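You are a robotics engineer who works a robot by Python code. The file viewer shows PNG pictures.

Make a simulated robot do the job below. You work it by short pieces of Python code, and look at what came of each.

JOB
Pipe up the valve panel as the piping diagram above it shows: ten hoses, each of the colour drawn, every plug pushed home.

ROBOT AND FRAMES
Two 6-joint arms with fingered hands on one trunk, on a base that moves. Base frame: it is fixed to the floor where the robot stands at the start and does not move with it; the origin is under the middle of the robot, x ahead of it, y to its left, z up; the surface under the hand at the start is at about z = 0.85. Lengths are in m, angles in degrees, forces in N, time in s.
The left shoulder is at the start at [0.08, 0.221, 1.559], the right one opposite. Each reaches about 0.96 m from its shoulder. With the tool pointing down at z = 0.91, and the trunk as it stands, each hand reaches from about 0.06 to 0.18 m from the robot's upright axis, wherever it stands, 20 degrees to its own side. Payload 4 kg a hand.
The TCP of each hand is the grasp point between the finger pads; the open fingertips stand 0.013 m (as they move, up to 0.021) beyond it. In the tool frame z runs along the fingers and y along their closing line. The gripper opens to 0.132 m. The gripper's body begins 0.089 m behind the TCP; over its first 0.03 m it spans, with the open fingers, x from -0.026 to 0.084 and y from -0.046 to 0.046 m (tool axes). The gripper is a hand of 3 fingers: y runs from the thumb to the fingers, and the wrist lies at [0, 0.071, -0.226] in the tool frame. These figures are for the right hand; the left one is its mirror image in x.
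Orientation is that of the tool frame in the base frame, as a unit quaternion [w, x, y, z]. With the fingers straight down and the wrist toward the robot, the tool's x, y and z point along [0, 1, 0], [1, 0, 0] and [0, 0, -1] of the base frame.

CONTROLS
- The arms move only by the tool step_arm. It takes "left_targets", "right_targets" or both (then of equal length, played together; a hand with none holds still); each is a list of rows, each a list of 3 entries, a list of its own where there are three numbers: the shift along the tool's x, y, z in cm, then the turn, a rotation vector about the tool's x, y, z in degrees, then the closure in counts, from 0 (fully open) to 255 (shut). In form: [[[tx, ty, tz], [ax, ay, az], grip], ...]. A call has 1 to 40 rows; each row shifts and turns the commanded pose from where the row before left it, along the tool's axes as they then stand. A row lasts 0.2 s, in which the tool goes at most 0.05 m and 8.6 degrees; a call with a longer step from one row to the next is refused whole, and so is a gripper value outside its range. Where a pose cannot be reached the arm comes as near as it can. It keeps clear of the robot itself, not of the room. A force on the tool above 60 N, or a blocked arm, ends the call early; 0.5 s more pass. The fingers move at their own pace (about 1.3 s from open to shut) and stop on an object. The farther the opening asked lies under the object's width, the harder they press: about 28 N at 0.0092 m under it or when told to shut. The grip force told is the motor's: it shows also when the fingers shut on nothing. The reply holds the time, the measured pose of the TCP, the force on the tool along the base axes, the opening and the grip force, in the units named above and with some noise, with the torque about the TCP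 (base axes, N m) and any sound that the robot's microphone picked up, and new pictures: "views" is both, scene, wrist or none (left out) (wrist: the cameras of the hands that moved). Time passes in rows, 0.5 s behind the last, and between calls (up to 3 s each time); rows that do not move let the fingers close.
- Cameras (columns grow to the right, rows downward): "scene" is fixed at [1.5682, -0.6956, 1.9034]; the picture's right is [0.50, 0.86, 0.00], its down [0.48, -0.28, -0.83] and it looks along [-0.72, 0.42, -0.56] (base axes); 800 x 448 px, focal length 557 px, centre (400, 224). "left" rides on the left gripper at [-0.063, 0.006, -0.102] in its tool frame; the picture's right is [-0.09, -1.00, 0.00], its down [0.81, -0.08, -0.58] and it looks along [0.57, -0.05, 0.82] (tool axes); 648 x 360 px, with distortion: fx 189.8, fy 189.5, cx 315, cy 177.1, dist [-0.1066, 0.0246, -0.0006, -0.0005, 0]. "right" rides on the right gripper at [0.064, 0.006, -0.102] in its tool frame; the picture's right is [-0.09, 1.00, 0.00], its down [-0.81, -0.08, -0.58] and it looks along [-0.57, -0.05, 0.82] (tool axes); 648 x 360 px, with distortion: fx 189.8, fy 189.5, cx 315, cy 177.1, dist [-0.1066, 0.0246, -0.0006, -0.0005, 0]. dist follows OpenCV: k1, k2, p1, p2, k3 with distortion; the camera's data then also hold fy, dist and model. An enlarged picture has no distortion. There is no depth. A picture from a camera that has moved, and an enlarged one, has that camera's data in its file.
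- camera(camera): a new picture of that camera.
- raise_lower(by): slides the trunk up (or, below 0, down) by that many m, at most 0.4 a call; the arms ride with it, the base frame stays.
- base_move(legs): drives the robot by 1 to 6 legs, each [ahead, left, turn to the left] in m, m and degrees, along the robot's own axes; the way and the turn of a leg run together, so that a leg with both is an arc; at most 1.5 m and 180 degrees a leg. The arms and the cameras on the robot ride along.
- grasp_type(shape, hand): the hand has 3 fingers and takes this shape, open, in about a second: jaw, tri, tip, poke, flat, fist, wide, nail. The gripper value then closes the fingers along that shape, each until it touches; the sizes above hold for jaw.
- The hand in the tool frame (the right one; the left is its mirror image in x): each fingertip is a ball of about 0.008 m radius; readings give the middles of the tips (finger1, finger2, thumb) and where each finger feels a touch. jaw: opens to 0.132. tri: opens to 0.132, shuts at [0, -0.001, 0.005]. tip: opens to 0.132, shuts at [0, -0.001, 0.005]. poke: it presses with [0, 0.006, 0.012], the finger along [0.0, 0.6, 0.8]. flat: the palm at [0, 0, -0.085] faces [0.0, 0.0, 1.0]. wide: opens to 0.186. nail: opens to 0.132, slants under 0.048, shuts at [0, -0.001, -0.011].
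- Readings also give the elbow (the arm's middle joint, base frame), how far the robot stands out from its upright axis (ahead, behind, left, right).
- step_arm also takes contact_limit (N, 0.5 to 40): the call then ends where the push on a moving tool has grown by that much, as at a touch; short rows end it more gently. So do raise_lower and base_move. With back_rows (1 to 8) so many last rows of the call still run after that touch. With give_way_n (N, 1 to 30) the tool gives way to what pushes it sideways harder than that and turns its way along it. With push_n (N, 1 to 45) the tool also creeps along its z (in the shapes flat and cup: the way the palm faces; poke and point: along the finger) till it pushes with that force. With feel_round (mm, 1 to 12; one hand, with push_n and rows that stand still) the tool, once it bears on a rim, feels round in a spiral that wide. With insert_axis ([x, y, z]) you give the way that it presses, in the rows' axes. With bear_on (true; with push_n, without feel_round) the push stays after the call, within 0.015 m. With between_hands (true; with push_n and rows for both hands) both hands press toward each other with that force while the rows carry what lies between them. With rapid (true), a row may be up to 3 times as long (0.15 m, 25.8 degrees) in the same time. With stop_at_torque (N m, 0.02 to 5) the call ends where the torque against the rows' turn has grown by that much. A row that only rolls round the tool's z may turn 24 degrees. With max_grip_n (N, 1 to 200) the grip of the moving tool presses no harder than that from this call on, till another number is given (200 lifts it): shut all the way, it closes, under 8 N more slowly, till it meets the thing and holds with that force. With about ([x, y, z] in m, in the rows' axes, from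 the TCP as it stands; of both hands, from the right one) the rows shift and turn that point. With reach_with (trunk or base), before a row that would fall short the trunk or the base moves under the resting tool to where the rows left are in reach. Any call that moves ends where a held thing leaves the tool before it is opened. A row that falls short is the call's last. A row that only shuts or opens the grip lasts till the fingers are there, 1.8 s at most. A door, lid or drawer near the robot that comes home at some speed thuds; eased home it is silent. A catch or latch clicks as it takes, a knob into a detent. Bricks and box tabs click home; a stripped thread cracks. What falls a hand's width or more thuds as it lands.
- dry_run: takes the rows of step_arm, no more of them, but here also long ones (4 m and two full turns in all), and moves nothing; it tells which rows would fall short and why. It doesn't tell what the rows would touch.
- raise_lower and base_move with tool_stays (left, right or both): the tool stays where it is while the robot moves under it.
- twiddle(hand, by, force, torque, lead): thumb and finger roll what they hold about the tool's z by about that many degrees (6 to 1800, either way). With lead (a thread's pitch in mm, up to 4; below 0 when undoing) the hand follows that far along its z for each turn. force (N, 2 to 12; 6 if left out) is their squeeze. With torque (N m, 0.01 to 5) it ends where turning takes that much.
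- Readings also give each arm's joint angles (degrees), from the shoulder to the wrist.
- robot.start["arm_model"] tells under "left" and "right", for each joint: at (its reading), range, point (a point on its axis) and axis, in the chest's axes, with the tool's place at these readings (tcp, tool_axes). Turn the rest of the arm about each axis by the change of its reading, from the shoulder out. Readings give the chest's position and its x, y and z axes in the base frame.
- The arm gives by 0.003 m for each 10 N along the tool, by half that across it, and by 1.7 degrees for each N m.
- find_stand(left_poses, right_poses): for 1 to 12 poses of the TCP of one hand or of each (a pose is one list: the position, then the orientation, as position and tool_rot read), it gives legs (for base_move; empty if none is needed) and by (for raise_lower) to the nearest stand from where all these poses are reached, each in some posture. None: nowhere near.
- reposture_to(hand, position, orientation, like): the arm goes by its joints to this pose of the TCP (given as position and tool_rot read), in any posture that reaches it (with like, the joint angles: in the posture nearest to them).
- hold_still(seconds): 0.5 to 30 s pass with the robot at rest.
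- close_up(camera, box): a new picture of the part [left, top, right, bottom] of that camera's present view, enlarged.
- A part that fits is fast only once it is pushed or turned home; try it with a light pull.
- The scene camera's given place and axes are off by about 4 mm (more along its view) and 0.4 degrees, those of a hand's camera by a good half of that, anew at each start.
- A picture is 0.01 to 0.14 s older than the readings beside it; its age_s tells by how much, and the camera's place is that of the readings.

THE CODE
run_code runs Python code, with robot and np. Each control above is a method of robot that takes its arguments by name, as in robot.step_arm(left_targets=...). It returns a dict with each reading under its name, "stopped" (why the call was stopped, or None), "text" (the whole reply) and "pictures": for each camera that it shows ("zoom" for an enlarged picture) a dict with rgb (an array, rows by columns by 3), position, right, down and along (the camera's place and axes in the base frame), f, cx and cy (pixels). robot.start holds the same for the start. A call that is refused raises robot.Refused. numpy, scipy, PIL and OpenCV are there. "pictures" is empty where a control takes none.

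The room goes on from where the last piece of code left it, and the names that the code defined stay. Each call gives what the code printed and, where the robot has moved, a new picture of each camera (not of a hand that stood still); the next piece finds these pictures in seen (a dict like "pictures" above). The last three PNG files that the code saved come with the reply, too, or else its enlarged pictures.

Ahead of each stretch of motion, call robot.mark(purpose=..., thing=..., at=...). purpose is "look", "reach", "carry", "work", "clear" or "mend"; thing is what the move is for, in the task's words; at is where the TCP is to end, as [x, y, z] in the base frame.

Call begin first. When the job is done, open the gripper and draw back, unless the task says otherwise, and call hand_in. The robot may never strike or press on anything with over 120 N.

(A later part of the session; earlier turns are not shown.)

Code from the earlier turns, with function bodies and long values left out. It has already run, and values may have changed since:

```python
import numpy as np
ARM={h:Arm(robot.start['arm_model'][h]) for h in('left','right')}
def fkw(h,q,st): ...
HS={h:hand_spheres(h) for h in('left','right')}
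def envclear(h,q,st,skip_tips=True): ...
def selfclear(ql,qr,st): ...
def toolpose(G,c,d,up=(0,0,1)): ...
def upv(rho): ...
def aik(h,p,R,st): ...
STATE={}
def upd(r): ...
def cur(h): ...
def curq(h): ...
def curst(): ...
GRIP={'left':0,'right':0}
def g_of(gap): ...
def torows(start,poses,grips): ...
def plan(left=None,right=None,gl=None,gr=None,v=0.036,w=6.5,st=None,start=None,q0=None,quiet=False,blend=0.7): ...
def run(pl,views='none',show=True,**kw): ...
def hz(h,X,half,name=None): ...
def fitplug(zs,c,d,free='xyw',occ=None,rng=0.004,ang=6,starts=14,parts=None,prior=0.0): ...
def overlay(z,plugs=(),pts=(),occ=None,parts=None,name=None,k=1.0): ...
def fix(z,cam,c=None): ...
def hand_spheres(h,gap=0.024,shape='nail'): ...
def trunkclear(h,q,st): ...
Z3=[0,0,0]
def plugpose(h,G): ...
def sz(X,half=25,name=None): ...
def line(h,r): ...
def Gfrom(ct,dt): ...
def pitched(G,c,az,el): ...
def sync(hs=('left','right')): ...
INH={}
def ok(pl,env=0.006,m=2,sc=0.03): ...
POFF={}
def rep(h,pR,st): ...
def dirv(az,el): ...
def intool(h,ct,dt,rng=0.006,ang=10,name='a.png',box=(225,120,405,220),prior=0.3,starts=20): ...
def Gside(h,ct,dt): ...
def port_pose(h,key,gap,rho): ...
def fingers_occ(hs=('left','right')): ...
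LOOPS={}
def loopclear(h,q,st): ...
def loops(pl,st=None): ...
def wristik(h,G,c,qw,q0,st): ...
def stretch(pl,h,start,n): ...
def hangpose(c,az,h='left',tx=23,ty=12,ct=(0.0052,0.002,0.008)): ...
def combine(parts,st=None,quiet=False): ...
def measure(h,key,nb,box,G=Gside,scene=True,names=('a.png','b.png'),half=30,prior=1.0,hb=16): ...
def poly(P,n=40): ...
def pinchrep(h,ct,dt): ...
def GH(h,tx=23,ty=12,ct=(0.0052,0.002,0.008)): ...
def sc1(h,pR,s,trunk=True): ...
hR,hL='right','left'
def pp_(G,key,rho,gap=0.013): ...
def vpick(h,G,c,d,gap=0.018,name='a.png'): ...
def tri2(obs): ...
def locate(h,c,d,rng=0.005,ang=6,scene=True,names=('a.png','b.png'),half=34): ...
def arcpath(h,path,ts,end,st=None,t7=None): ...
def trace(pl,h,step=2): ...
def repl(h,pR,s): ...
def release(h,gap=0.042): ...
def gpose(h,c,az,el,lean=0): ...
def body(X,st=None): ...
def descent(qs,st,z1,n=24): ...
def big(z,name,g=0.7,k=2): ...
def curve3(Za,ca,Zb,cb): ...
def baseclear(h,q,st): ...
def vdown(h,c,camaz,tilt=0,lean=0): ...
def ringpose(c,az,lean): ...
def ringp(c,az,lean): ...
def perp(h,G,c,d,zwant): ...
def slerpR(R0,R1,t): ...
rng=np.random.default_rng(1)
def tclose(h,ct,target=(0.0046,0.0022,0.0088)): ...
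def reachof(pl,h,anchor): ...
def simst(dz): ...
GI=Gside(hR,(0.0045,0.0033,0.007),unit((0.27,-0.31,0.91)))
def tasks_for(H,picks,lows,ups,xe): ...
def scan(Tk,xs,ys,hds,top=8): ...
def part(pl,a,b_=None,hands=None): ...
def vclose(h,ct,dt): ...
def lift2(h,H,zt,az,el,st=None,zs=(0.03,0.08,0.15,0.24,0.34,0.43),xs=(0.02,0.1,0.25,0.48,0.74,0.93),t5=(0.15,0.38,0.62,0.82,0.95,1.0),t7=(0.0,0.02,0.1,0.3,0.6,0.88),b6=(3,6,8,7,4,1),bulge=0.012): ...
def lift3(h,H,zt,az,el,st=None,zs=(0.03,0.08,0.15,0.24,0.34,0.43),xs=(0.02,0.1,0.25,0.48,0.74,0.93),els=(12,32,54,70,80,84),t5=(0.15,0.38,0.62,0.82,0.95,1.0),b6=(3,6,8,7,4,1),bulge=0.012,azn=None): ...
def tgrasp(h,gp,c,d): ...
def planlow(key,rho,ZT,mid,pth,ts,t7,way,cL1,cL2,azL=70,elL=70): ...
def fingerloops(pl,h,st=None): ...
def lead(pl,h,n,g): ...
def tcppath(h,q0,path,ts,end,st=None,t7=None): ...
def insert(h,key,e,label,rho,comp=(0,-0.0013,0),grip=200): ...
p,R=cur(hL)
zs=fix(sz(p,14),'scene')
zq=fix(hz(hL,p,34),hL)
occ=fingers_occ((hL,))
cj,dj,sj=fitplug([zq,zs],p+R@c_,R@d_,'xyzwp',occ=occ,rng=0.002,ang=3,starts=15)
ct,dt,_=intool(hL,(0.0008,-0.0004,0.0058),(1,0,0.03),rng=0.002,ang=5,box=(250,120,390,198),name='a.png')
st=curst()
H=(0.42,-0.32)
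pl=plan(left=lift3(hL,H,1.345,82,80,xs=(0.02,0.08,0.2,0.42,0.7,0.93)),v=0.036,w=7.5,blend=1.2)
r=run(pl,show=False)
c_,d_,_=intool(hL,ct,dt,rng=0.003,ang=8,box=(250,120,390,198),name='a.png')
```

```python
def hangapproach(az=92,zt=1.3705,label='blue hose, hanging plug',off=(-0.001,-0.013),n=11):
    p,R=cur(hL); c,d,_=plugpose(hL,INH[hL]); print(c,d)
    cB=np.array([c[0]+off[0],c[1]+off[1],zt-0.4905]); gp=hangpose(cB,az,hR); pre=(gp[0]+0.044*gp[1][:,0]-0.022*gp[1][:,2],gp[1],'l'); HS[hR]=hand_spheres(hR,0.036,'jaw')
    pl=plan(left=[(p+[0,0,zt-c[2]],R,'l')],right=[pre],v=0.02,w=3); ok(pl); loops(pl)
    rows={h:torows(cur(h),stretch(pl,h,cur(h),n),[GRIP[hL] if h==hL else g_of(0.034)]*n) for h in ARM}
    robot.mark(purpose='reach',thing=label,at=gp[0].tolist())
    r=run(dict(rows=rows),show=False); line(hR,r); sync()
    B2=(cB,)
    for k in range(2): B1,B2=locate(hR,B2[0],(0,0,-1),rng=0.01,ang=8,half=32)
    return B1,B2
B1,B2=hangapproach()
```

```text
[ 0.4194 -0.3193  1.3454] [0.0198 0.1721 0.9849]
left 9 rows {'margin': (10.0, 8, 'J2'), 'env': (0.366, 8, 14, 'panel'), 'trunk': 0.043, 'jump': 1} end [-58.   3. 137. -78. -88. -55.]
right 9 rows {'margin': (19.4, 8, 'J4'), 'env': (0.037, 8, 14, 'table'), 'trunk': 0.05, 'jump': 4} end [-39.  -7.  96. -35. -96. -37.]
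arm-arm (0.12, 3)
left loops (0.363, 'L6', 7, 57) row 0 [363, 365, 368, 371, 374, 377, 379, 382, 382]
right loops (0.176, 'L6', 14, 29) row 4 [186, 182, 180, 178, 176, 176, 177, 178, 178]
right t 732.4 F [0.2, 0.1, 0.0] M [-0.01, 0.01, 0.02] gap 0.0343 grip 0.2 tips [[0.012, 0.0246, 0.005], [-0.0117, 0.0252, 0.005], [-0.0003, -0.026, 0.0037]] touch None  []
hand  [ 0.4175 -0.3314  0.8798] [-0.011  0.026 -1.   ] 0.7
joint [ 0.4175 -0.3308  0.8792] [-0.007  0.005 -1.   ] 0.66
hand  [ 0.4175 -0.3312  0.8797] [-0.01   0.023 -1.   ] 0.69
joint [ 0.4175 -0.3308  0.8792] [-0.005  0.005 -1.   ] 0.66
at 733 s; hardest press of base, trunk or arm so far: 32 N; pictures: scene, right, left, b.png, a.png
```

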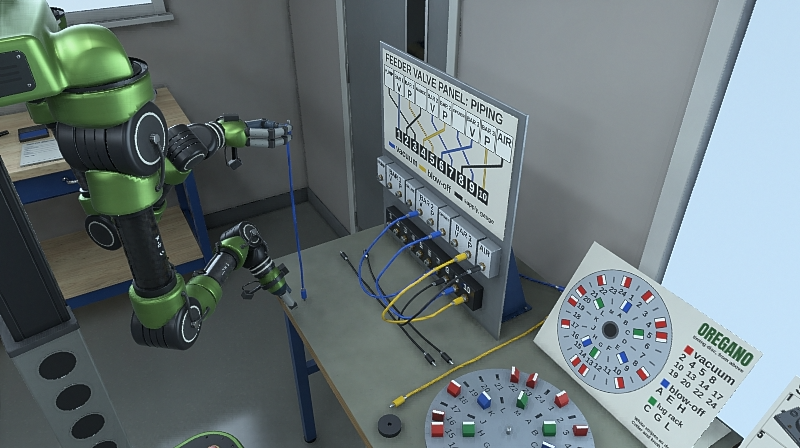

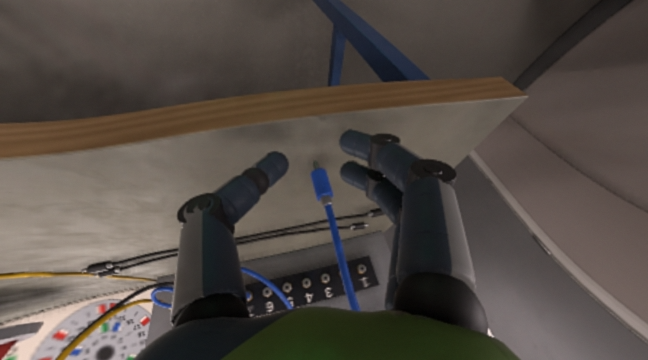

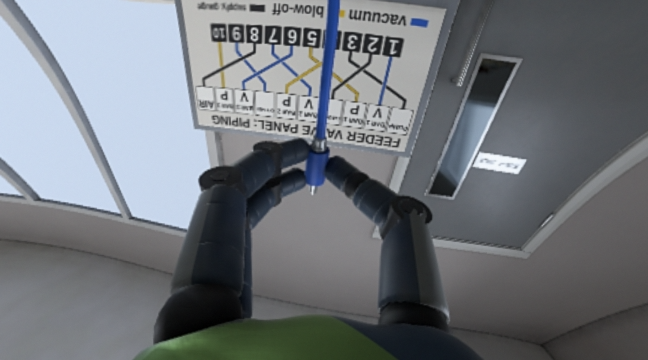

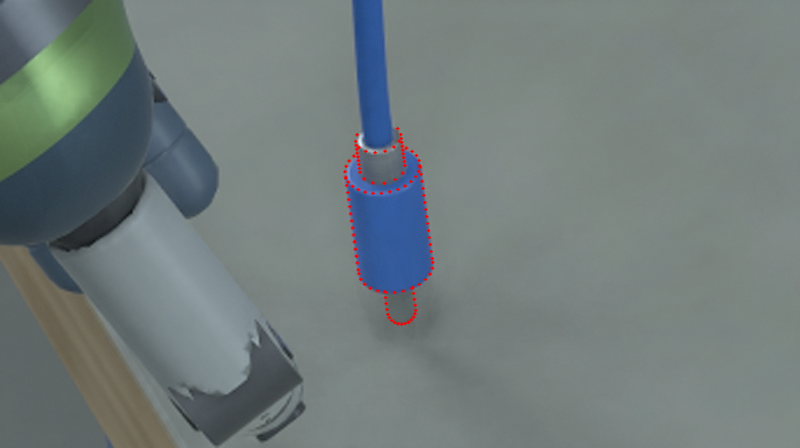

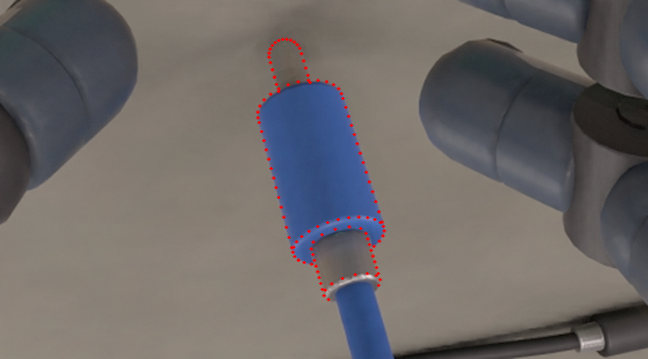

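```python
cB=B2[0]; gp=hangpose(cB,92,hR,tx=26); ctR,dtR=tgrasp(hR,gp,cB,(0,0,-1))
st=curst(); key='L5'; POFF[key]=np.array([-0.0003,0.0003,0.0005])
for zt in(1.46,1.42,1.38):
  s=(*st[:3],zt)
  for rho in(55,68): 
    a=aik(hR,*port_pose(hR,key,-0.014,rho),s)
    print(zt,rho,rep(hR,port_pose(hR,key,-0.014,rho),s),loopclear(hR,a[0],s) if a else '')
```

```text
right 6 rows {'margin': (19.7, 0, 'J4'), 'env': (0.03, 3, 14, 'table'), 'trunk': 0.05, 'jump': 2} end [-36.  -3.  89. -37. -90. -38.]
arm-arm (0.129, 5)
right t 734.5 F [-0.4, 0.3, 0.0] M [0.02, 0.01, -0.01] gap 0.0296 grip 0.1 tips [[0.0123, 0.023, 0.0045], [-0.0126, 0.0232, 0.0057], [0.0001, -0.0234, 0.0046]] touch None  []
right in tool [5.5 1.9 7.3] dir [ 0.42  -0.182  0.889] score 0.68
off by 1.8
right t 736.1 F [0.7, 0.4, 0.6] M [0.04, 0.01, 0.01] gap 0.0058 grip 8.3 tips [[0.0114, 0.0149, 0.0054], [-0.0129, 0.0038, 0.0031], [-0.0001, -0.0091, 0.0029]] touch [[0.0082, 0.0111, 0.0055], [-0.0051, 0.0075, -0.0023], [0.0033, -0.0037, 0.0043]]  []
right in tool [4.2 4.4 8.9] dir [ 0.308 -0.273  0.911] score 0.61
f1 axial -3.9 radial [8.3 9.5 0. ] 12.6
f2 axial -10.4 radial [-13.9  -3.4   3.7] 14.8
th axial -3.2 radial [ -3.4 -14.3  -3.2] 15.1
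1.46 55 [-13, 19, 53, -60, -25, 109] m50/J2 env 0.019 L5 tr 0.17 (-0.028, 'L6', 25, 36)
1.46 68 [-14, 21, 47, -72, -30, 110] m44/J2 env 0.015 table tr 0.18 (-0.023, 'L6', 25, 35)
1.42 55 [-13, 16, 64, -47, -30, 94] m62/J2 env 0.019 L5 tr 0.16 (-0.028, 'L6', 25, 36)
1.42 68 [-14, 17, 60, -58, -34, 94] m57/J2 env 0.015 table tr 0.16 (-0.023, 'L6', 25, 35)
1.38 55 [-13, 14, 73, -39, -35, 84] m71/J2 env 0.019 L5 tr 0.15 (-0.028, 'L6', 25, 36)
1.38 68 [-14, 15, 69, -50, -38, 83] m67/J2 env 0.015 table tr 0.15 (-0.023, 'L6', 25, 35)
at 736 s; hardest press of base, trunk or arm so far: 32 N; pictures: scene, right, b.png, a.png
```

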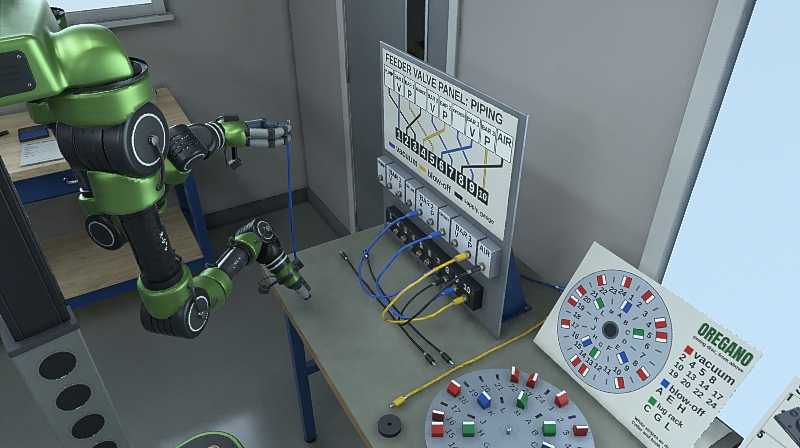

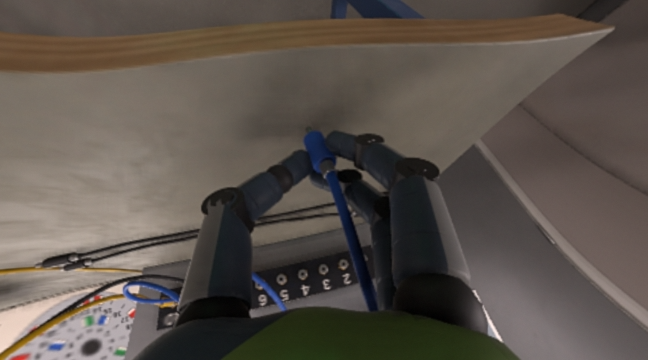

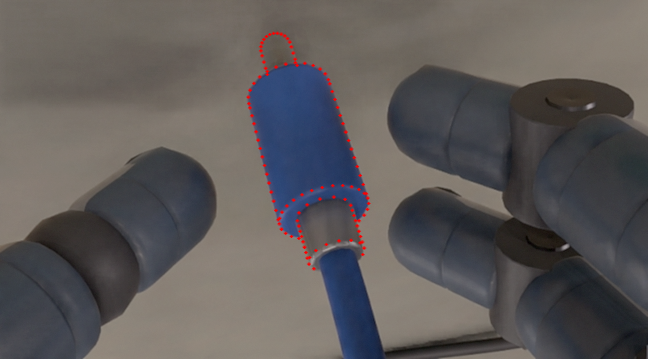

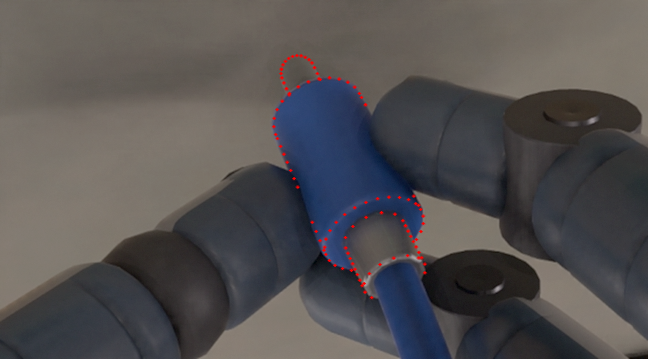

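```python
rho=62; ZT=1.44
p1,W2,tL2=planlow(key,rho,ZT,(0.415,-0.225,0.975),[(0.416,-0.327,0.905),(0.415,-0.30,0.94),(0.415,-0.265,0.965)],(0.12,0.42,0.75,1),(0.22,0.55,0.82,1),[(0.42,-0.15,0.955),(0.445,-0.085,0.94),(0.495,-0.064,0.936)],(0.485,-0.285,1.29),(0.55,-0.22,1.265))
s2=(*curst()[:3],ZT); q0_={h:aik(h,*p1['end'][h],s2)[0] for h in ARM}
p2=plan(right=W2,left=[(*tL2[:2],'l')],st=s2,start=p1['end'],q0=q0_,v=0.022,w=6,blend=1.2,quiet=True); fingerloops(p2,hR,s2)
```

```text
mid [-44, 6, 62, -70, -53, 127] m44/J5 env 0.060 table tr 0.07 | [-44, 1, 85, -59, -61, 108] m53/J4 env 0.060 table tr 0.05
left [-56, 4, 127, -65, -82, -56] m20/J2 env 0.329 panel tr 0.05 | [-56, 15, 133, -63, -89, -72] m14/J2 env 0.301 table tr 0.08
left 20 rows {'margin': (10.0, 0, 'J2'), 'env': (0.329, 19, 14, 'panel'), 'trunk': 0.044, 'jump': 1} end [-56.   4. 127. -65. -82. -56.]
right 20 rows {'margin': (24.5, 0, 'J4'), 'env': (0.037, 0, 7, 'table'), 'trunk': 0.049, 'jump': 10} end [-44.   6.  62. -70. -53. 127.]
arm-arm (0.104, 19)
left loops (0.301, 'L6', 7, 57) row 19 [382, 378, 373, 368, 363, 359, 354, 349, 345, 340, 335, 331, 326, 322, 318, 313, 309, 305, 302, 301]
right loops (0.064, 'L6', 0, 40) row 19 [140, 142, 141, 139, 136, 133, 129, 125, 122, 119, 115, 110, 106, 101, 96, 89, 81, 73, 66, 64]
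span [446, 438, 428, 418, 408, 399, 389, 380, 371, 363, 354, 346, 339, 332, 325, 319, 314, 310, 307, 306]
0 [ 0.416 -0.329  0.882] d [ 0.06  0.15 -0.99] hose side [-0.    0.89  0.45] [-36, -3, 90, -37, -90, -36]
4 [ 0.416 -0.325  0.906] d [-0.09  0.46 -0.89] hose side [0.39 0.65 0.65] [-42, -9, 93, -41, -86, 0]
8 [ 0.415 -0.307  0.931] d [-0.18  0.74 -0.65] hose side [0.75 0.29 0.6 ] [-47, -10, 87, -47, -77, 38]
12 [ 0.415 -0.282  0.953] d [-0.17  0.92 -0.35] hose side [ 0.96 -0.05  0.28] [-48, -5, 77, -55, -68, 75]
16 [ 0.415 -0.248  0.97 ] d [-0.08  0.99 -0.09] hose side [ 0.95 -0.26 -0.2 ] [-46, 2, 67, -64, -58, 110]
19 [ 0.415 -0.225  0.975] d [-0.  1.  0.] hose side [ 0.84 -0.31 -0.45] [-44, 6, 62, -70, -53, 127]
left 12 rows {'margin': (14.4, 0, 'J2'), 'env': (0.262, 11, 15, 'panel'), 'trunk': 0.083, 'jump': 2} end [-53.  20. 118. -55. -79. -68.]
right 12 rows {'margin': (55.0, 0, 'J4'), 'env': (0.02, 11, 21, 'table'), 'trunk': 0.056, 'jump': 4} end [-16.  11.  65. -56. -32.  98.]
arm-arm (0.082, 6)
left loops (0.233, 'L8', 7, 57) row 11 [299, 294, 287, 280, 273, 266, 259, 252, 245, 239, 234, 233]
right loops (-0.015, 'L6', 24, 34) row 11 [59, 46, 31, 24, 24, 22, 15, 8, 4, -10, -13, -15]
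span [308, 313, 322, 330, 338, 345, 350, 352, 350, 348, 345, 345]
[[-43, 1, 85, -59, -60, 108], [-36, 8, 74, -60, -52, 108], [-28, 14, 64, -61, -43, 108], [-19, 12, 64, -58, -35, 102]]
fingers to loops [59, 47, 33, 25, 25, 21, 19, 13, 8, 4, 9, 18, 20]
at 736 s; hardest press of base, trunk or arm so far: 32 N; pictures: none, as the robot has not moved
```

```python
ok(p1); robot.mark(purpose='carry',thing='blue hose plug to port 6',at=port_pose(hR,key,-0.014,rho)[0].tolist())
r=run(p1,show=False); line(hR,r)
r=upd(robot.raise_lower(by=ZT-curst()[3],tool_stays='both')); line(hR,r); line(hL,r); sync()
c_,d_,s_=intool(hR,ctR,dtR,rng=0.003,ang=10,box=(245,115,385,193),name='c.png'); assert s_>0.4 and d_[0]>0.1
ctR,dtR=c_,d_; INH[hR]=Gside(hR,c_,d_)
way=[(0.42,-0.15,0.955),(0.445,-0.085,0.94),(0.495,-0.064,0.936)]
W2=[(*toolpose(INH[hR],c,(0,1,0),upv(rho)),'l') for c in way]+[(*port_pose(hR,key,0.022,rho),'l')]
p2=plan(right=W2,left=[(*tL2[:2],'l')],v=0.02,w=5,blend=1.2); fingerloops(p2,hR); ok(p2)
r=run(p2,show=False); line(hR,r); line(hL,r); sync()
c_,d_,s_=intool(hR,ctR,dtR,rng=0.003,ang=10,box=(245,115,385,193),name=None); INH[hR]=Gside(hR,c_,d_)
e,e2=measure(hR,key,['L4','L3'],(240,95,400,192))
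z=sz((0.52,-0.13,0.98),50,'c.png')
```

```text
right t 740.9 F [-0.1, -0.2, -0.8] M [0.03, -0.01, 0.02] gap 0.0042 grip 10.6 tips [[0.0118, 0.0165, 0.0064], [-0.0117, 0.0018, 0.0028], [0.0004, -0.0082, 0.0031]] touch [[0.0083, 0.0112, 0.0052], None, [0.0037, -0.0022, 0.0024]]  []
right t 743.2 F [0.1, 0.5, 0.6] M [-0.02, -0.02, -0.01] gap 0.0042 grip 10.5 tips [[0.0118, 0.0165, 0.0064], [-0.0117, 0.0018, 0.0028], [0.0004, -0.0082, 0.0031]] touch [[0.0079, 0.0112, 0.0061], None, [0.0013, -0.0025, 0.0026]]  []
left t 743.2 F [0.8, 0.1, -0.2] M [0.0, -0.05, -0.01] gap 0.0123 grip 10.0 tips [[-0.0118, 0.0122, 0.0056], [0.0123, 0.0122, 0.0049], [0.0001, -0.0133, 0.0029]] touch [[-0.011, 0.0067, 0.0034], [0.0118, 0.0072, 0.0043], [0.0004, -0.0066, 0.0036]]  []
right in tool [4.3 5.  9.3] dir [ 0.241 -0.293  0.925] score 0.75
left 15 rows {'margin': (14.6, 0, 'J2'), 'env': (0.262, 14, 15, 'panel'), 'trunk': 0.083, 'jump': 1} end [-52.  20. 118. -54. -78. -68.]
right 15 rows {'margin': (55.6, 0, 'J4'), 'env': (0.015, 14, 21, 'table'), 'trunk': 0.056, 'jump': 3} end [-14.  11.  63. -62. -27. 102.]
arm-arm (0.086, 8)
fingers to loops [62, 50, 38, 29, 25, 24, 21, 18, 15, 9, 6, 8, 13, 22, 20]
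right t 747.2 F [1.2, 0.3, 0.2] M [0.03, 0.02, 0.0] gap 0.0042 grip 10.5 tips [[0.0118, 0.0165, 0.0064], [-0.0117, 0.0018, 0.0028], [0.0004, -0.0082, 0.0031]] touch [[0.0082, 0.0107, 0.0061], None, [0.0022, -0.0021, 0.0018]]  []
left t 747.2 F [1.6, 0.2, -1.1] M [0.0, 0.01, -0.01] gap 0.012 grip 9.8 tips [[-0.0118, 0.0122, 0.0056], [0.0123, 0.0122, 0.0049], [-0.0003, -0.0134, 0.0026]] touch [[-0.0108, 0.0066, 0.0041], [0.0126, 0.0075, 0.0044], [0.0006, -0.0072, 0.0032]]  []
right in tool [5.8 5.1 6.8] dir [ 0.232 -0.292  0.928] score 0.77
[('L5', [0.3, 0.7], np.float64(0.82)), ('L4', [0.4, 0.5], np.float64(0.8))]
right panel shift mm [0.6 0.4 0.6] rot mrad [ 0.  -0.1  0. ] sd [0.7 1.4 0.3] rms 0.19
hand : in tool [5.8 5.1 6.9] [ 0.233 -0.294  0.927] 0.75 port [0.8 0.4 0.6] 0.76 hole-tip [ 2.4 24.4 -0.6] dir [ 0.3 -0.4]
joint: in tool [5.  5.1 8.4] [ 0.251 -0.301  0.92 ] 0.65 scene port 0.71 hole-tip [ 1.7 23.3 -0.5] dir [-0.9 -0.3]
at 747 s; hardest press of base, trunk or arm so far: 32 N; pictures: scene, right, left, b.png, a.png, c.png
```

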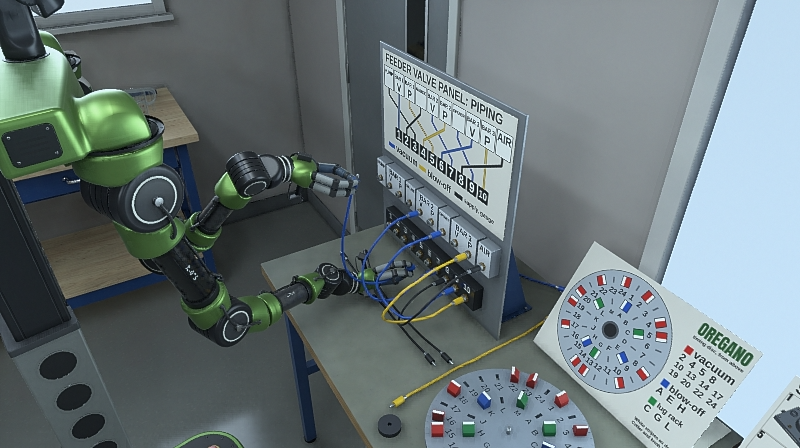

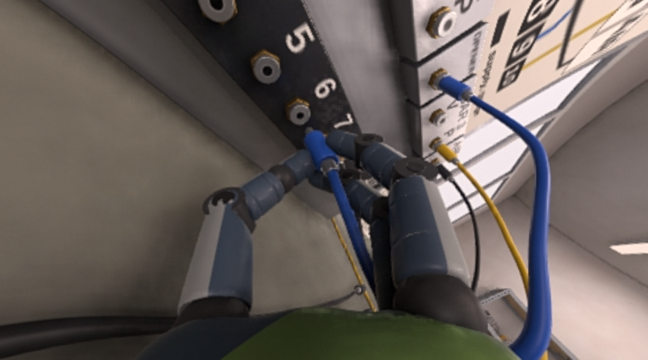

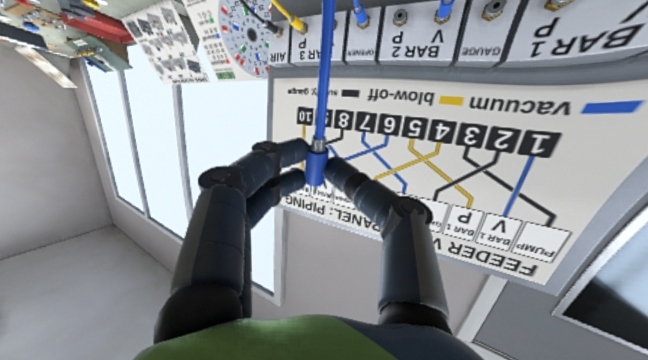

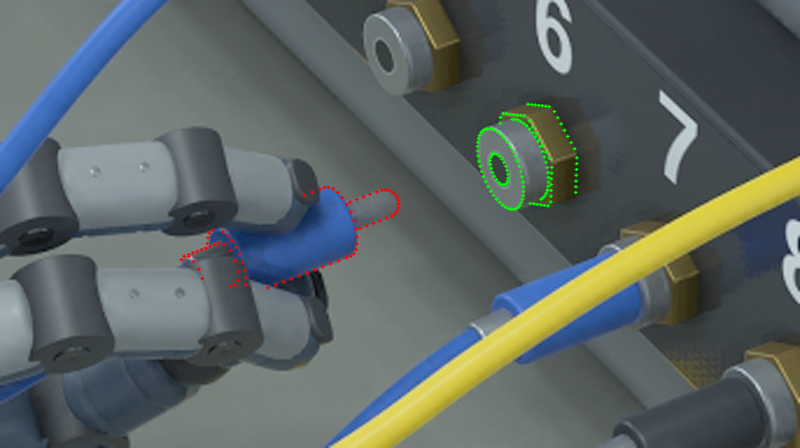

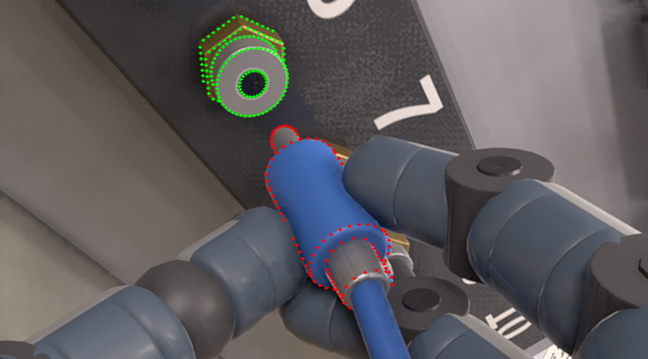

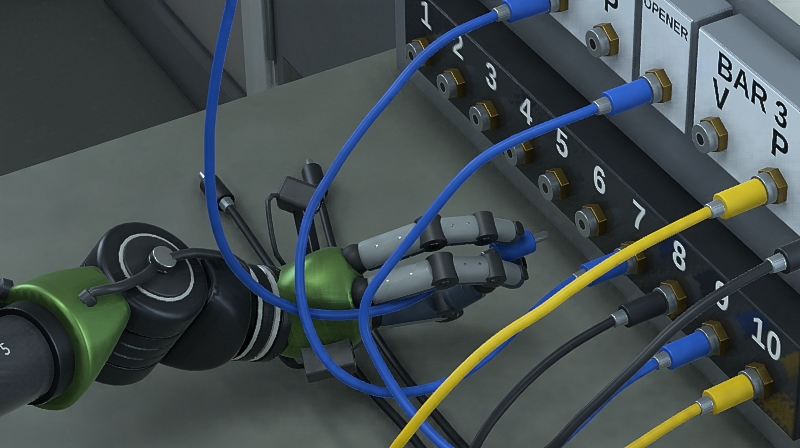

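```python
insert(hR,key,0.35*e+0.65*e2,'blue hose plug into port 6',rho,comp=(0,-0.001,0),grip=24)
print(STATE['left_grasp_force'])
```

```text
right t 750.2 F [-0.2, 3.2, 1.2] M [-0.02, -0.03, -0.02] gap 0.0038 grip 15.0 tips [[0.0118, 0.0165, 0.0064], [-0.0122, 0.0006, 0.0024], [-0.0007, -0.0069, 0.0025]] touch [[0.0089, 0.0123, 0.0063], None, [0.0026, -0.0021, 0.0025]] stopped in row 12 (right hand): the force on the tool changed by as mu []
moved [ 2.8 30.4 -0.1] stem in about 6.8 rows 12
port [1.2 0.  1.4] 0.82 | gap mm 7.4 tilt deg x,z [-1.2  0.2] mouth [-0.   0.2] score 0.79 in tool [5.6 5.4 7.6]
right t 752.7 F [-1.2, -13.1, 2.3] M [0.14, 0.0, 0.04] gap 0.0043 grip 24.9 tips [[0.0118, 0.0167, 0.0067], [-0.0121, -0.0005, 0.0027], [-0.0002, -0.0035, 0.0012]] touch [[0.0075, 0.0129, 0.0057], None, [0.0003, 0.0002, 0.0009]]  ['heard: snap']
moved [-1.4 10.3 -2.9] ['heard: snap']
9.8
at 753 s; hardest press of base, trunk or arm so far: 32 N; pictures: scene, right, a.png, b.png
```

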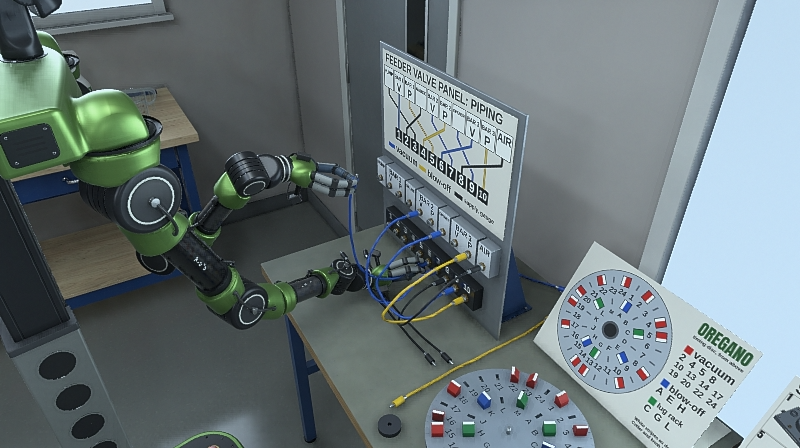

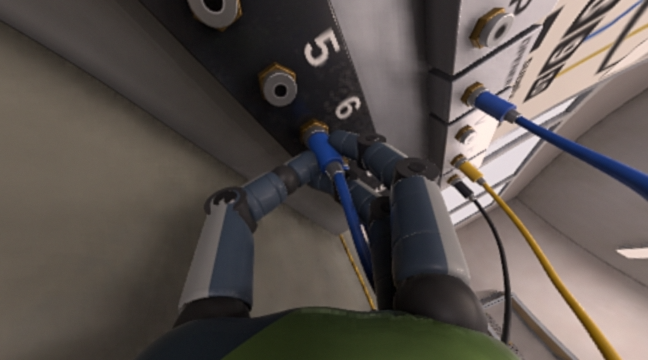

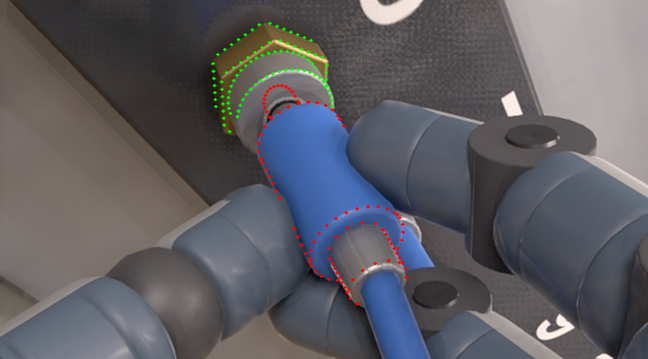

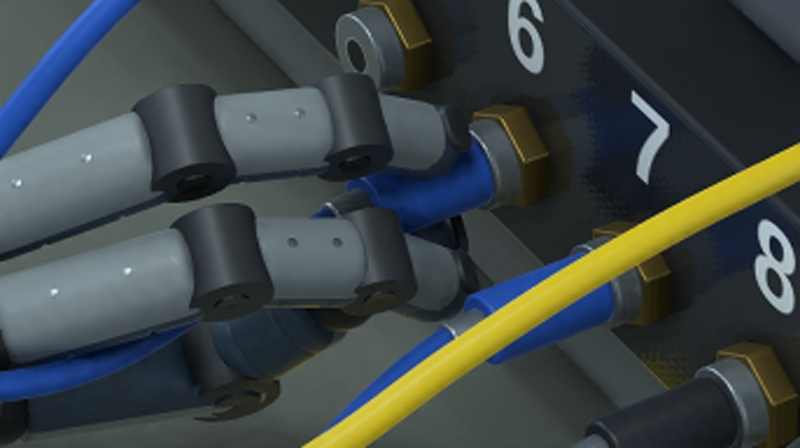

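```python
robot.mark(purpose='clear',thing='blue hose plug in port 6',at=[0.41,-0.25,0.98])
def release2(h,gap=0.036,up=0.25):
    sync((h,)); p,R=cur(h); rows=[[(R.T@np.array([0,-0.55,0])+[0,up,0]).tolist(),Z3,g_of(0.014)],[(R.T@np.array([0,-0.3,0])+[0,up,0]).tolist(),Z3,g_of(gap)],[Z3,Z3,g_of(gap)]]
    r=upd(robot.step_arm(**{h+'_targets':rows})); GRIP[h]=g_of(gap); line(h,r); sync(); HS[h]=hand_spheres(h,gap,'jaw')
release2(hR); st=curst(); p,R=cur(hR); xs=R[:,0]
W=[(p+0.028*xs+[-0.004,-0.016,0],R,'l'),(p+[-0.085,-0.055,0.022],R,'l'),(p+[-0.12,-0.12,0.032],R,'l'),(p+[-0.13,-0.2,0.045],R,'l')]
plR=plan(right=W,v=0.03,w=7,blend=1.2); fingerloops(plR,hR); ok(plR)
r=run(plR,show=False); line(hR,r); sync(); z=sz((0.50,-0.15,0.98),50,'b.png')
for zt in(1.44,1.48,1.52,1.56):
    s=(*st[:3],zt); print(zt,'edgeR',rep(hR,toolpose(GH(hR),(0.53,-0.452,0.768),dirv(272,-58),(0,-1,0.6)),s),'| U7',rep(hR,pp_(GI,'U7',-45),s))
    print('     edgeL',rep(hL,wristik(hL,INH[hL],np.array([0.54,-0.447,0.828]),np.array([-45,-26,-155.]),np.array([-60,-23,100.]),s)[1],s),plugpose(hL,INH[hL])[0])
```

```text
right t 753.8 F [-1.3, 0.6, 0.2] M [-0.03, 0.0, -0.02] gap 0.042 grip 0.1 tips [[0.0117, 0.0262, 0.0047], [-0.012, 0.0341, 0.0051], [-0.0002, -0.0281, 0.0043]] touch None  []
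right 11 rows {'margin': (55.1, 0, 'J2'), 'env': (0.02, 0, 14, 'L5'), 'trunk': 0.056, 'jump': 4} end [-43.   1.  85. -61. -57. 108.]
arm-arm (0.076, 10)
fingers to loops [20, 30, 11, 3, -7, 3, 10, 23, 43, 60, 66]
right t 756.7 F [0.0, -0.2, 0.0] M [0.0, 0.02, 0.04] gap 0.0372 grip 0.0 tips [[0.0117, 0.0262, 0.0047], [-0.0127, 0.026, 0.005], [0.0001, -0.027, 0.0038]] touch None  []
1.44 edgeR [-19, -10, 97, -22, -108, -66] m6/J4 env 0.022 table tr 0.04 | U7 [14, 7, 98, 72, -30, 70] m49/J2 env 0.023 U7 tr 0.14
     edgeL [-68, -14, 98, -45, -26, -155] m16/J5 env 0.053 table tr 0.06 [ 0.5506 -0.2186  1.2655]
1.48 edgeR [-19, -8, 88, -21, -102, -63] m13/J4 env 0.022 table tr 0.05 | U7 [14, 7, 92, 84, -29, 57] m55/J2 env 0.023 U7 tr 0.13
     edgeL [-68, -11, 90, -45, -26, -155] m16/J5 env 0.051 table tr 0.06 [ 0.5506 -0.2186  1.2655]
1.52 edgeR [-19, -6, 79, -21, -95, -61] m19/J4 env 0.022 table tr 0.05 | U7 [14, 7, 85, 96, -29, 43] m62/J2 env 0.023 U7 tr 0.13
     edgeL [-68, -7, 82, -45, -26, -155] m16/J5 env 0.050 table tr 0.06 [ 0.5506 -0.2186  1.2655]
1.56 edgeR [-19, -3, 68, -20, -88, -58] m26/J4 env 0.022 table tr 0.06 | U7 [14, 8, 77, 108, -30, 29] m56/J3 env 0.023 U7 tr 0.14
     edgeL [-68, -2, 71, -45, -26, -155] m16/J5 env 0.049 table tr 0.04 [ 0.5506 -0.2186  1.2655]
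at 757 s; hardest press of base, trunk or arm so far: 32 N; pictures: scene, right, b.png
```

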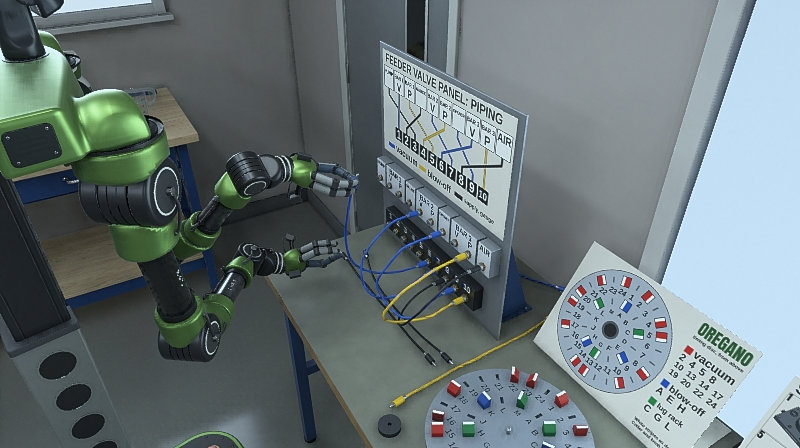

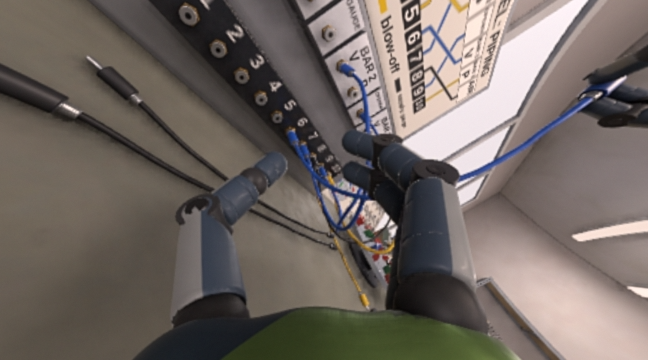

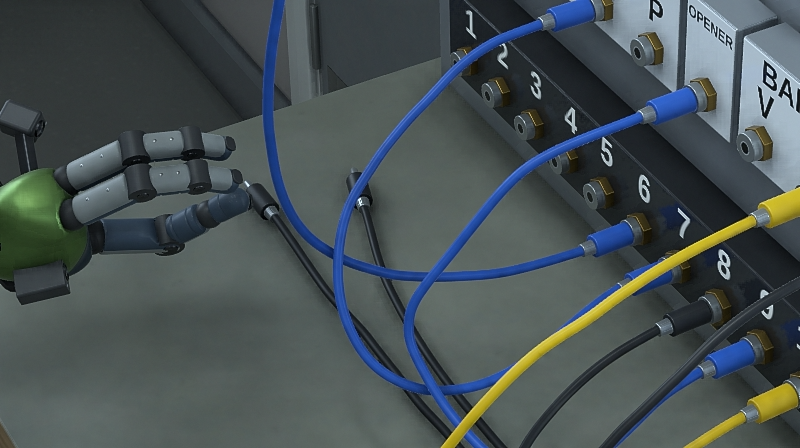

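```python
st=curst(); p,R=cur(hR); c0,d0,_=plugpose(hL,INH[hL])
LOOPS['L5']=poly([(0.533,-0.005,0.934),(0.53,-0.06,0.93),(0.49,-0.17,0.935),(0.485,-0.22,1.0),(0.52,-0.235,1.12),c0-0.02*d0],60)
cE=np.array([0.53,-0.447,0.828]); qE,eL=wristik(hL,INH[hL],cE,np.array([-45,-26,-155.]),np.array([-60,-23,100.]),st)
WL=arcpath(hL,[(0.535,-0.275,1.21),(0.525,-0.345,1.12),(0.524,-0.405,1.015),(0.527,-0.44,0.91),cE],(0.16,0.4,0.65,0.85,1),eL,t7=(0.2,0.48,0.72,0.9,1))
plL=plan(left=WL,v=0.032,w=8,blend=1.2); qLs2=plL['QQ'][hL][8::3]+[plL['QQ'][hL][-1]]
res=[]; qF=np.array([-19,-10,90,-22,-100,-62.])
for k in range(700):
    qW=np.array([rng.uniform(0,30),rng.uniform(-18,8),rng.uniform(90,122),rng.uniform(-45,-5),rng.uniform(-108,-85),rng.uniform(-100,-35)])
    p_=fkw(hR,qW,st)[0]
    if p_[1]>-0.3 or p_[2]<0.89: continue
    e_=envclear(hR,qW,st)[0]; t_=trunkclear(hR,qW,st)
    if e_<0.035 or t_<0.02 or loopclear(hR,qW,st)[0]<0.04: continue
    a_=min(selfclear(q,qW,st) for q in qLs2)
    if a_<0.05: continue
    res.append((round(float(np.abs(qW-qF)[:3].sum()*2+np.abs(qW-qF)[3:].sum()*0.5)),np.round(qW).astype(int).tolist(),p_.round(3).tolist(),round(float(e_),3),round(float(t_),3),round(float(a_),3)))
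for r_ in sorted(res)[:4]: print(r_)
qW=np.array(sorted(res)[0][1],float); wr=fkw(hR,qW,st)[:2]; q0=curq(hR)
WR=tcppath(hR,q0,[(0.425,-0.285,0.985),(0.50,-0.325,0.985),(0.59,-0.33,0.97),(0.66,-0.325,0.95)],(0.1,0.33,0.6,0.82),wr)
plR=plan(right=WR,gr=g_of(0.04),v=0.04,w=8.3,blend=1.2); loops(plR); print([int(1e3*trunkclear(hR,q,st)) for q in plR['QQ'][hR]])
for dl in(10,13,16): pl=combine({hR:(plR,0),hL:(plL,dl)})
```

```text
left 19 rows {'margin': (16.4, 18, 'J5'), 'env': (0.053, 18, 15, 'table'), 'trunk': 0.045, 'jump': 6} end [ -67.  -15.   99.  -45.  -25. -156.]
arm-arm (-0.052, 16)
(119, [8, -10, 120, -18, -107, -64], [0.632, -0.318, 0.913], 0.052, 0.034, 0.058)
(129, [10, -9, 114, -39, -107, -77], [0.73, -0.342, 0.891], 0.039, 0.04, 0.065)
(131, [11, -12, 119, -23, -105, -75], [0.665, -0.345, 0.896], 0.037, 0.024, 0.067)
(134, [8, -14, 120, -27, -93, -74], [0.67, -0.31, 0.908], 0.051, 0.02, 0.057)
right 18 rows {'margin': (8.0, 17, 'J4'), 'env': (0.055, 17, 14, 'table'), 'trunk': 0.015, 'jump': 14} end [   8.  -10.  120.  -18. -107.  -64.]
arm-arm (0.03, 5)
right loops (0.045, 'L5', 0, 35) row 0 [45, 51, 60, 67, 71, 77, 83, 88, 95, 106, 120, 126, 113, 105, 105, 108, 107, 107]
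[52, 49, 58, 71, 77, 76, 77, 78, 76, 73, 69, 46, 26, 17, 14, 21, 30, 34]
29 rows, arm-arm (0.03, 5)
32 rows, arm-arm (0.03, 5)
35 rows, arm-arm (0.03, 5)
at 757 s; hardest press of base, trunk or arm so far: 32 N; pictures: none, as the robot has not moved
```

```python
WR=tcppath(hR,q0,[(0.43,-0.28,0.965),(0.505,-0.315,0.955),(0.575,-0.32,0.945),(0.615,-0.32,0.93)],(0.1,0.33,0.6,0.82),wr)
plR=plan(right=WR,gr=g_of(0.04),v=0.04,w=8.3,blend=1.2); loops(plR)
pl=combine({hR:(plR,0),hL:(plL,11)}); print([int(1e3*selfclear(a,b_,st)) for a,b_ in zip(pl['QQ'][hL],pl['QQ'][hR])]); ok(pl)
robot.mark(purpose='carry',thing='blue hose, second plug to the front edge for the right hand to take',at=eL[0].tolist())
r=run(pl,show=False); line(hL,r); line(hR,r); sync()
z=sz((0.54,-0.28,0.9),80,'b.png')
```

```text
right 18 rows {'margin': (8.0, 17, 'J4'), 'env': (0.047, 4, 17, 'table'), 'trunk': 0.022, 'jump': 13} end [   8.  -10.  120.  -18. -107.  -64.]
arm-arm (0.048, 6)
right loops (0.045, 'L5', 0, 35) row 0 [45, 47, 54, 60, 64, 70, 76, 82, 88, 96, 106, 112, 109, 108, 108, 107, 107, 107]
30 rows, arm-arm (0.047, 17)
[74, 65, 59, 56, 52, 49, 48, 49, 50, 53, 60, 78, 94, 99, 74, 59, 48, 46, 49, 60, 74, 76, 77, 80, 74, 71, 75, 88, 99, 102]
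left t 763.9 F [0.5, 0.3, 0.1] M [0.0, 0.0, 0.02] gap 0.0118 grip 9.8 tips [[-0.0116, 0.0124, 0.0054], [0.012, 0.0121, 0.0051], [-0.0003, -0.0134, 0.0026]] touch [[-0.0115, 0.0056, 0.004], [0.0117, 0.0072, 0.0042], [0.0006, -0.0073, 0.0036]]  []
right t 763.9 F [0.3, 0.0, 0.3] M [0.01, 0.03, -0.01] gap 0.0398 grip 0.1 tips [[0.012, 0.0281, 0.005], [-0.0121, 0.0278, 0.0049], [-0.0002, -0.0291, 0.0043]] touch None  []
at 764 s; hardest press of base, trunk or arm so far: 32 N; pictures: scene, right, left, b.png
```

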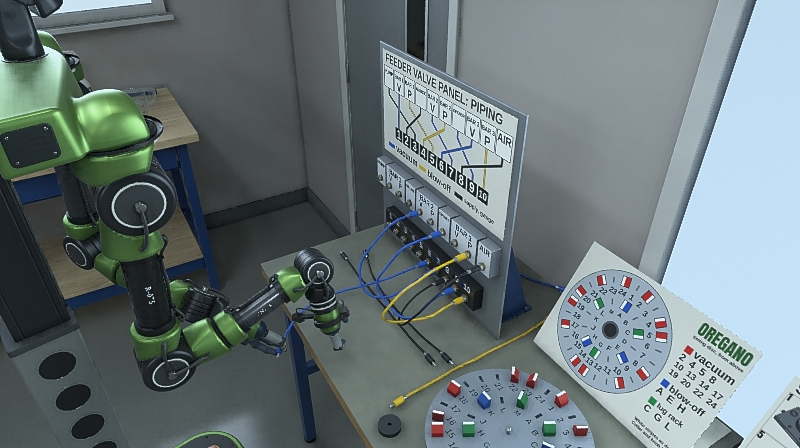

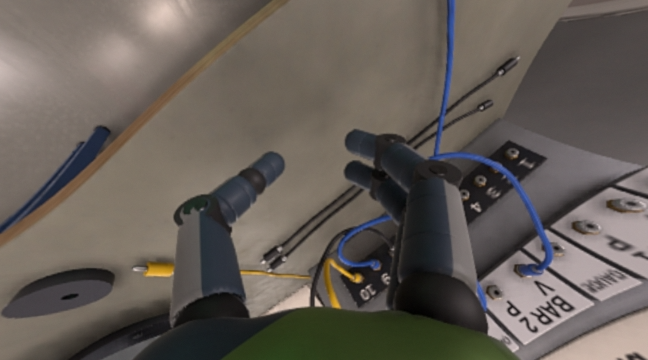

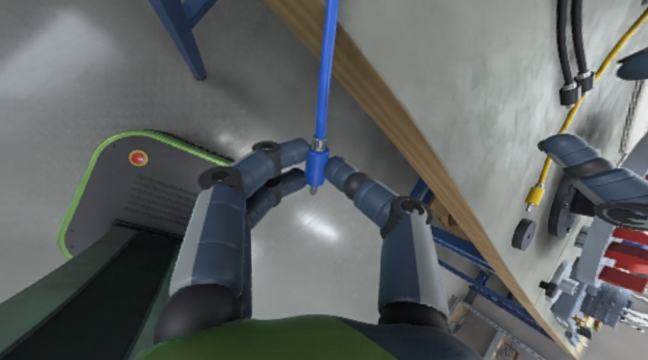

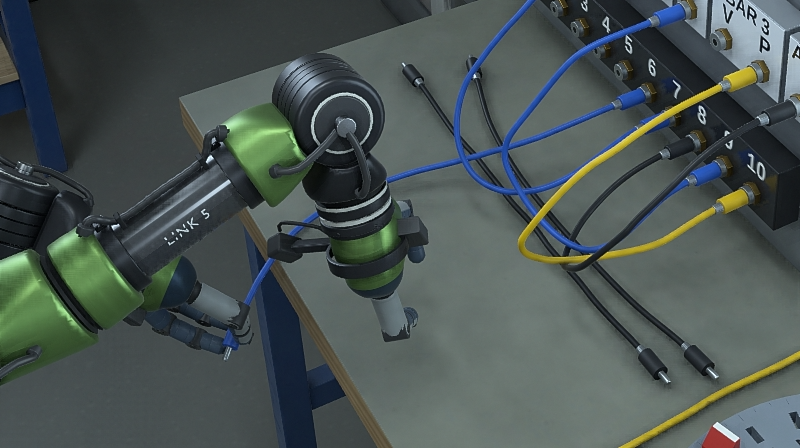

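```python
p,R=cur(hL); HS[hL]=hand_spheres(hL,0.04,'jaw'); HS[hR]=hand_spheres(hR,0.036,'jaw')
robot.mark(purpose='clear',thing='blue hose, second plug',at=[0.36,-0.47,0.96])
pl=plan(left=[(p-0.035*R[:,2]+[-0.025,0,0],R,'l')],gl=g_of(0.04),v=0.025); lead(pl,hL,1,g_of(0.04)); r=run(pl,show=False); line(hL,r)
r=upd(robot.raise_lower(by=1.58-curst()[3],tool_stays='right')); print(r['stopped']); sync(); st=curst()
z=sz((0.53,-0.44,0.79),34,'b.png'); zs=fix(z,'scene'); Pl=robot.camera(camera=hL)['pictures'][hL]; big(Pl,'c.png',0.8); print(cur(hL)[0],curq(hL),curq(hR))
```

```text
left 4 rows {'margin': (11.0, 3, 'J5'), 'env': (0.05, 0, 15, 'table'), 'trunk': 0.065, 'jump': 4} end [ -67.  -21.  108.  -40.  -28. -161.]
arm-arm (0.104, 0)
left t 766.2 F [-0.1, 0.6, 0.8] M [0.01, -0.02, -0.02] gap 0.0403 grip 0.1 tips [[-0.0123, 0.0283, 0.0048], [0.0119, 0.0281, 0.0038], [0.0006, -0.0286, 0.0042]] touch None  []
None
[ 0.5018 -0.4705  0.9992] [ -68.5  -20.7  108.3  -41.8  -29.5 -158.5] [  8.  -11.7  98.3 -17.  -84.6 -56.5]
at 769 s; hardest press of base, trunk or arm so far: 32 N; pictures: scene, left, b.png, c.png
```

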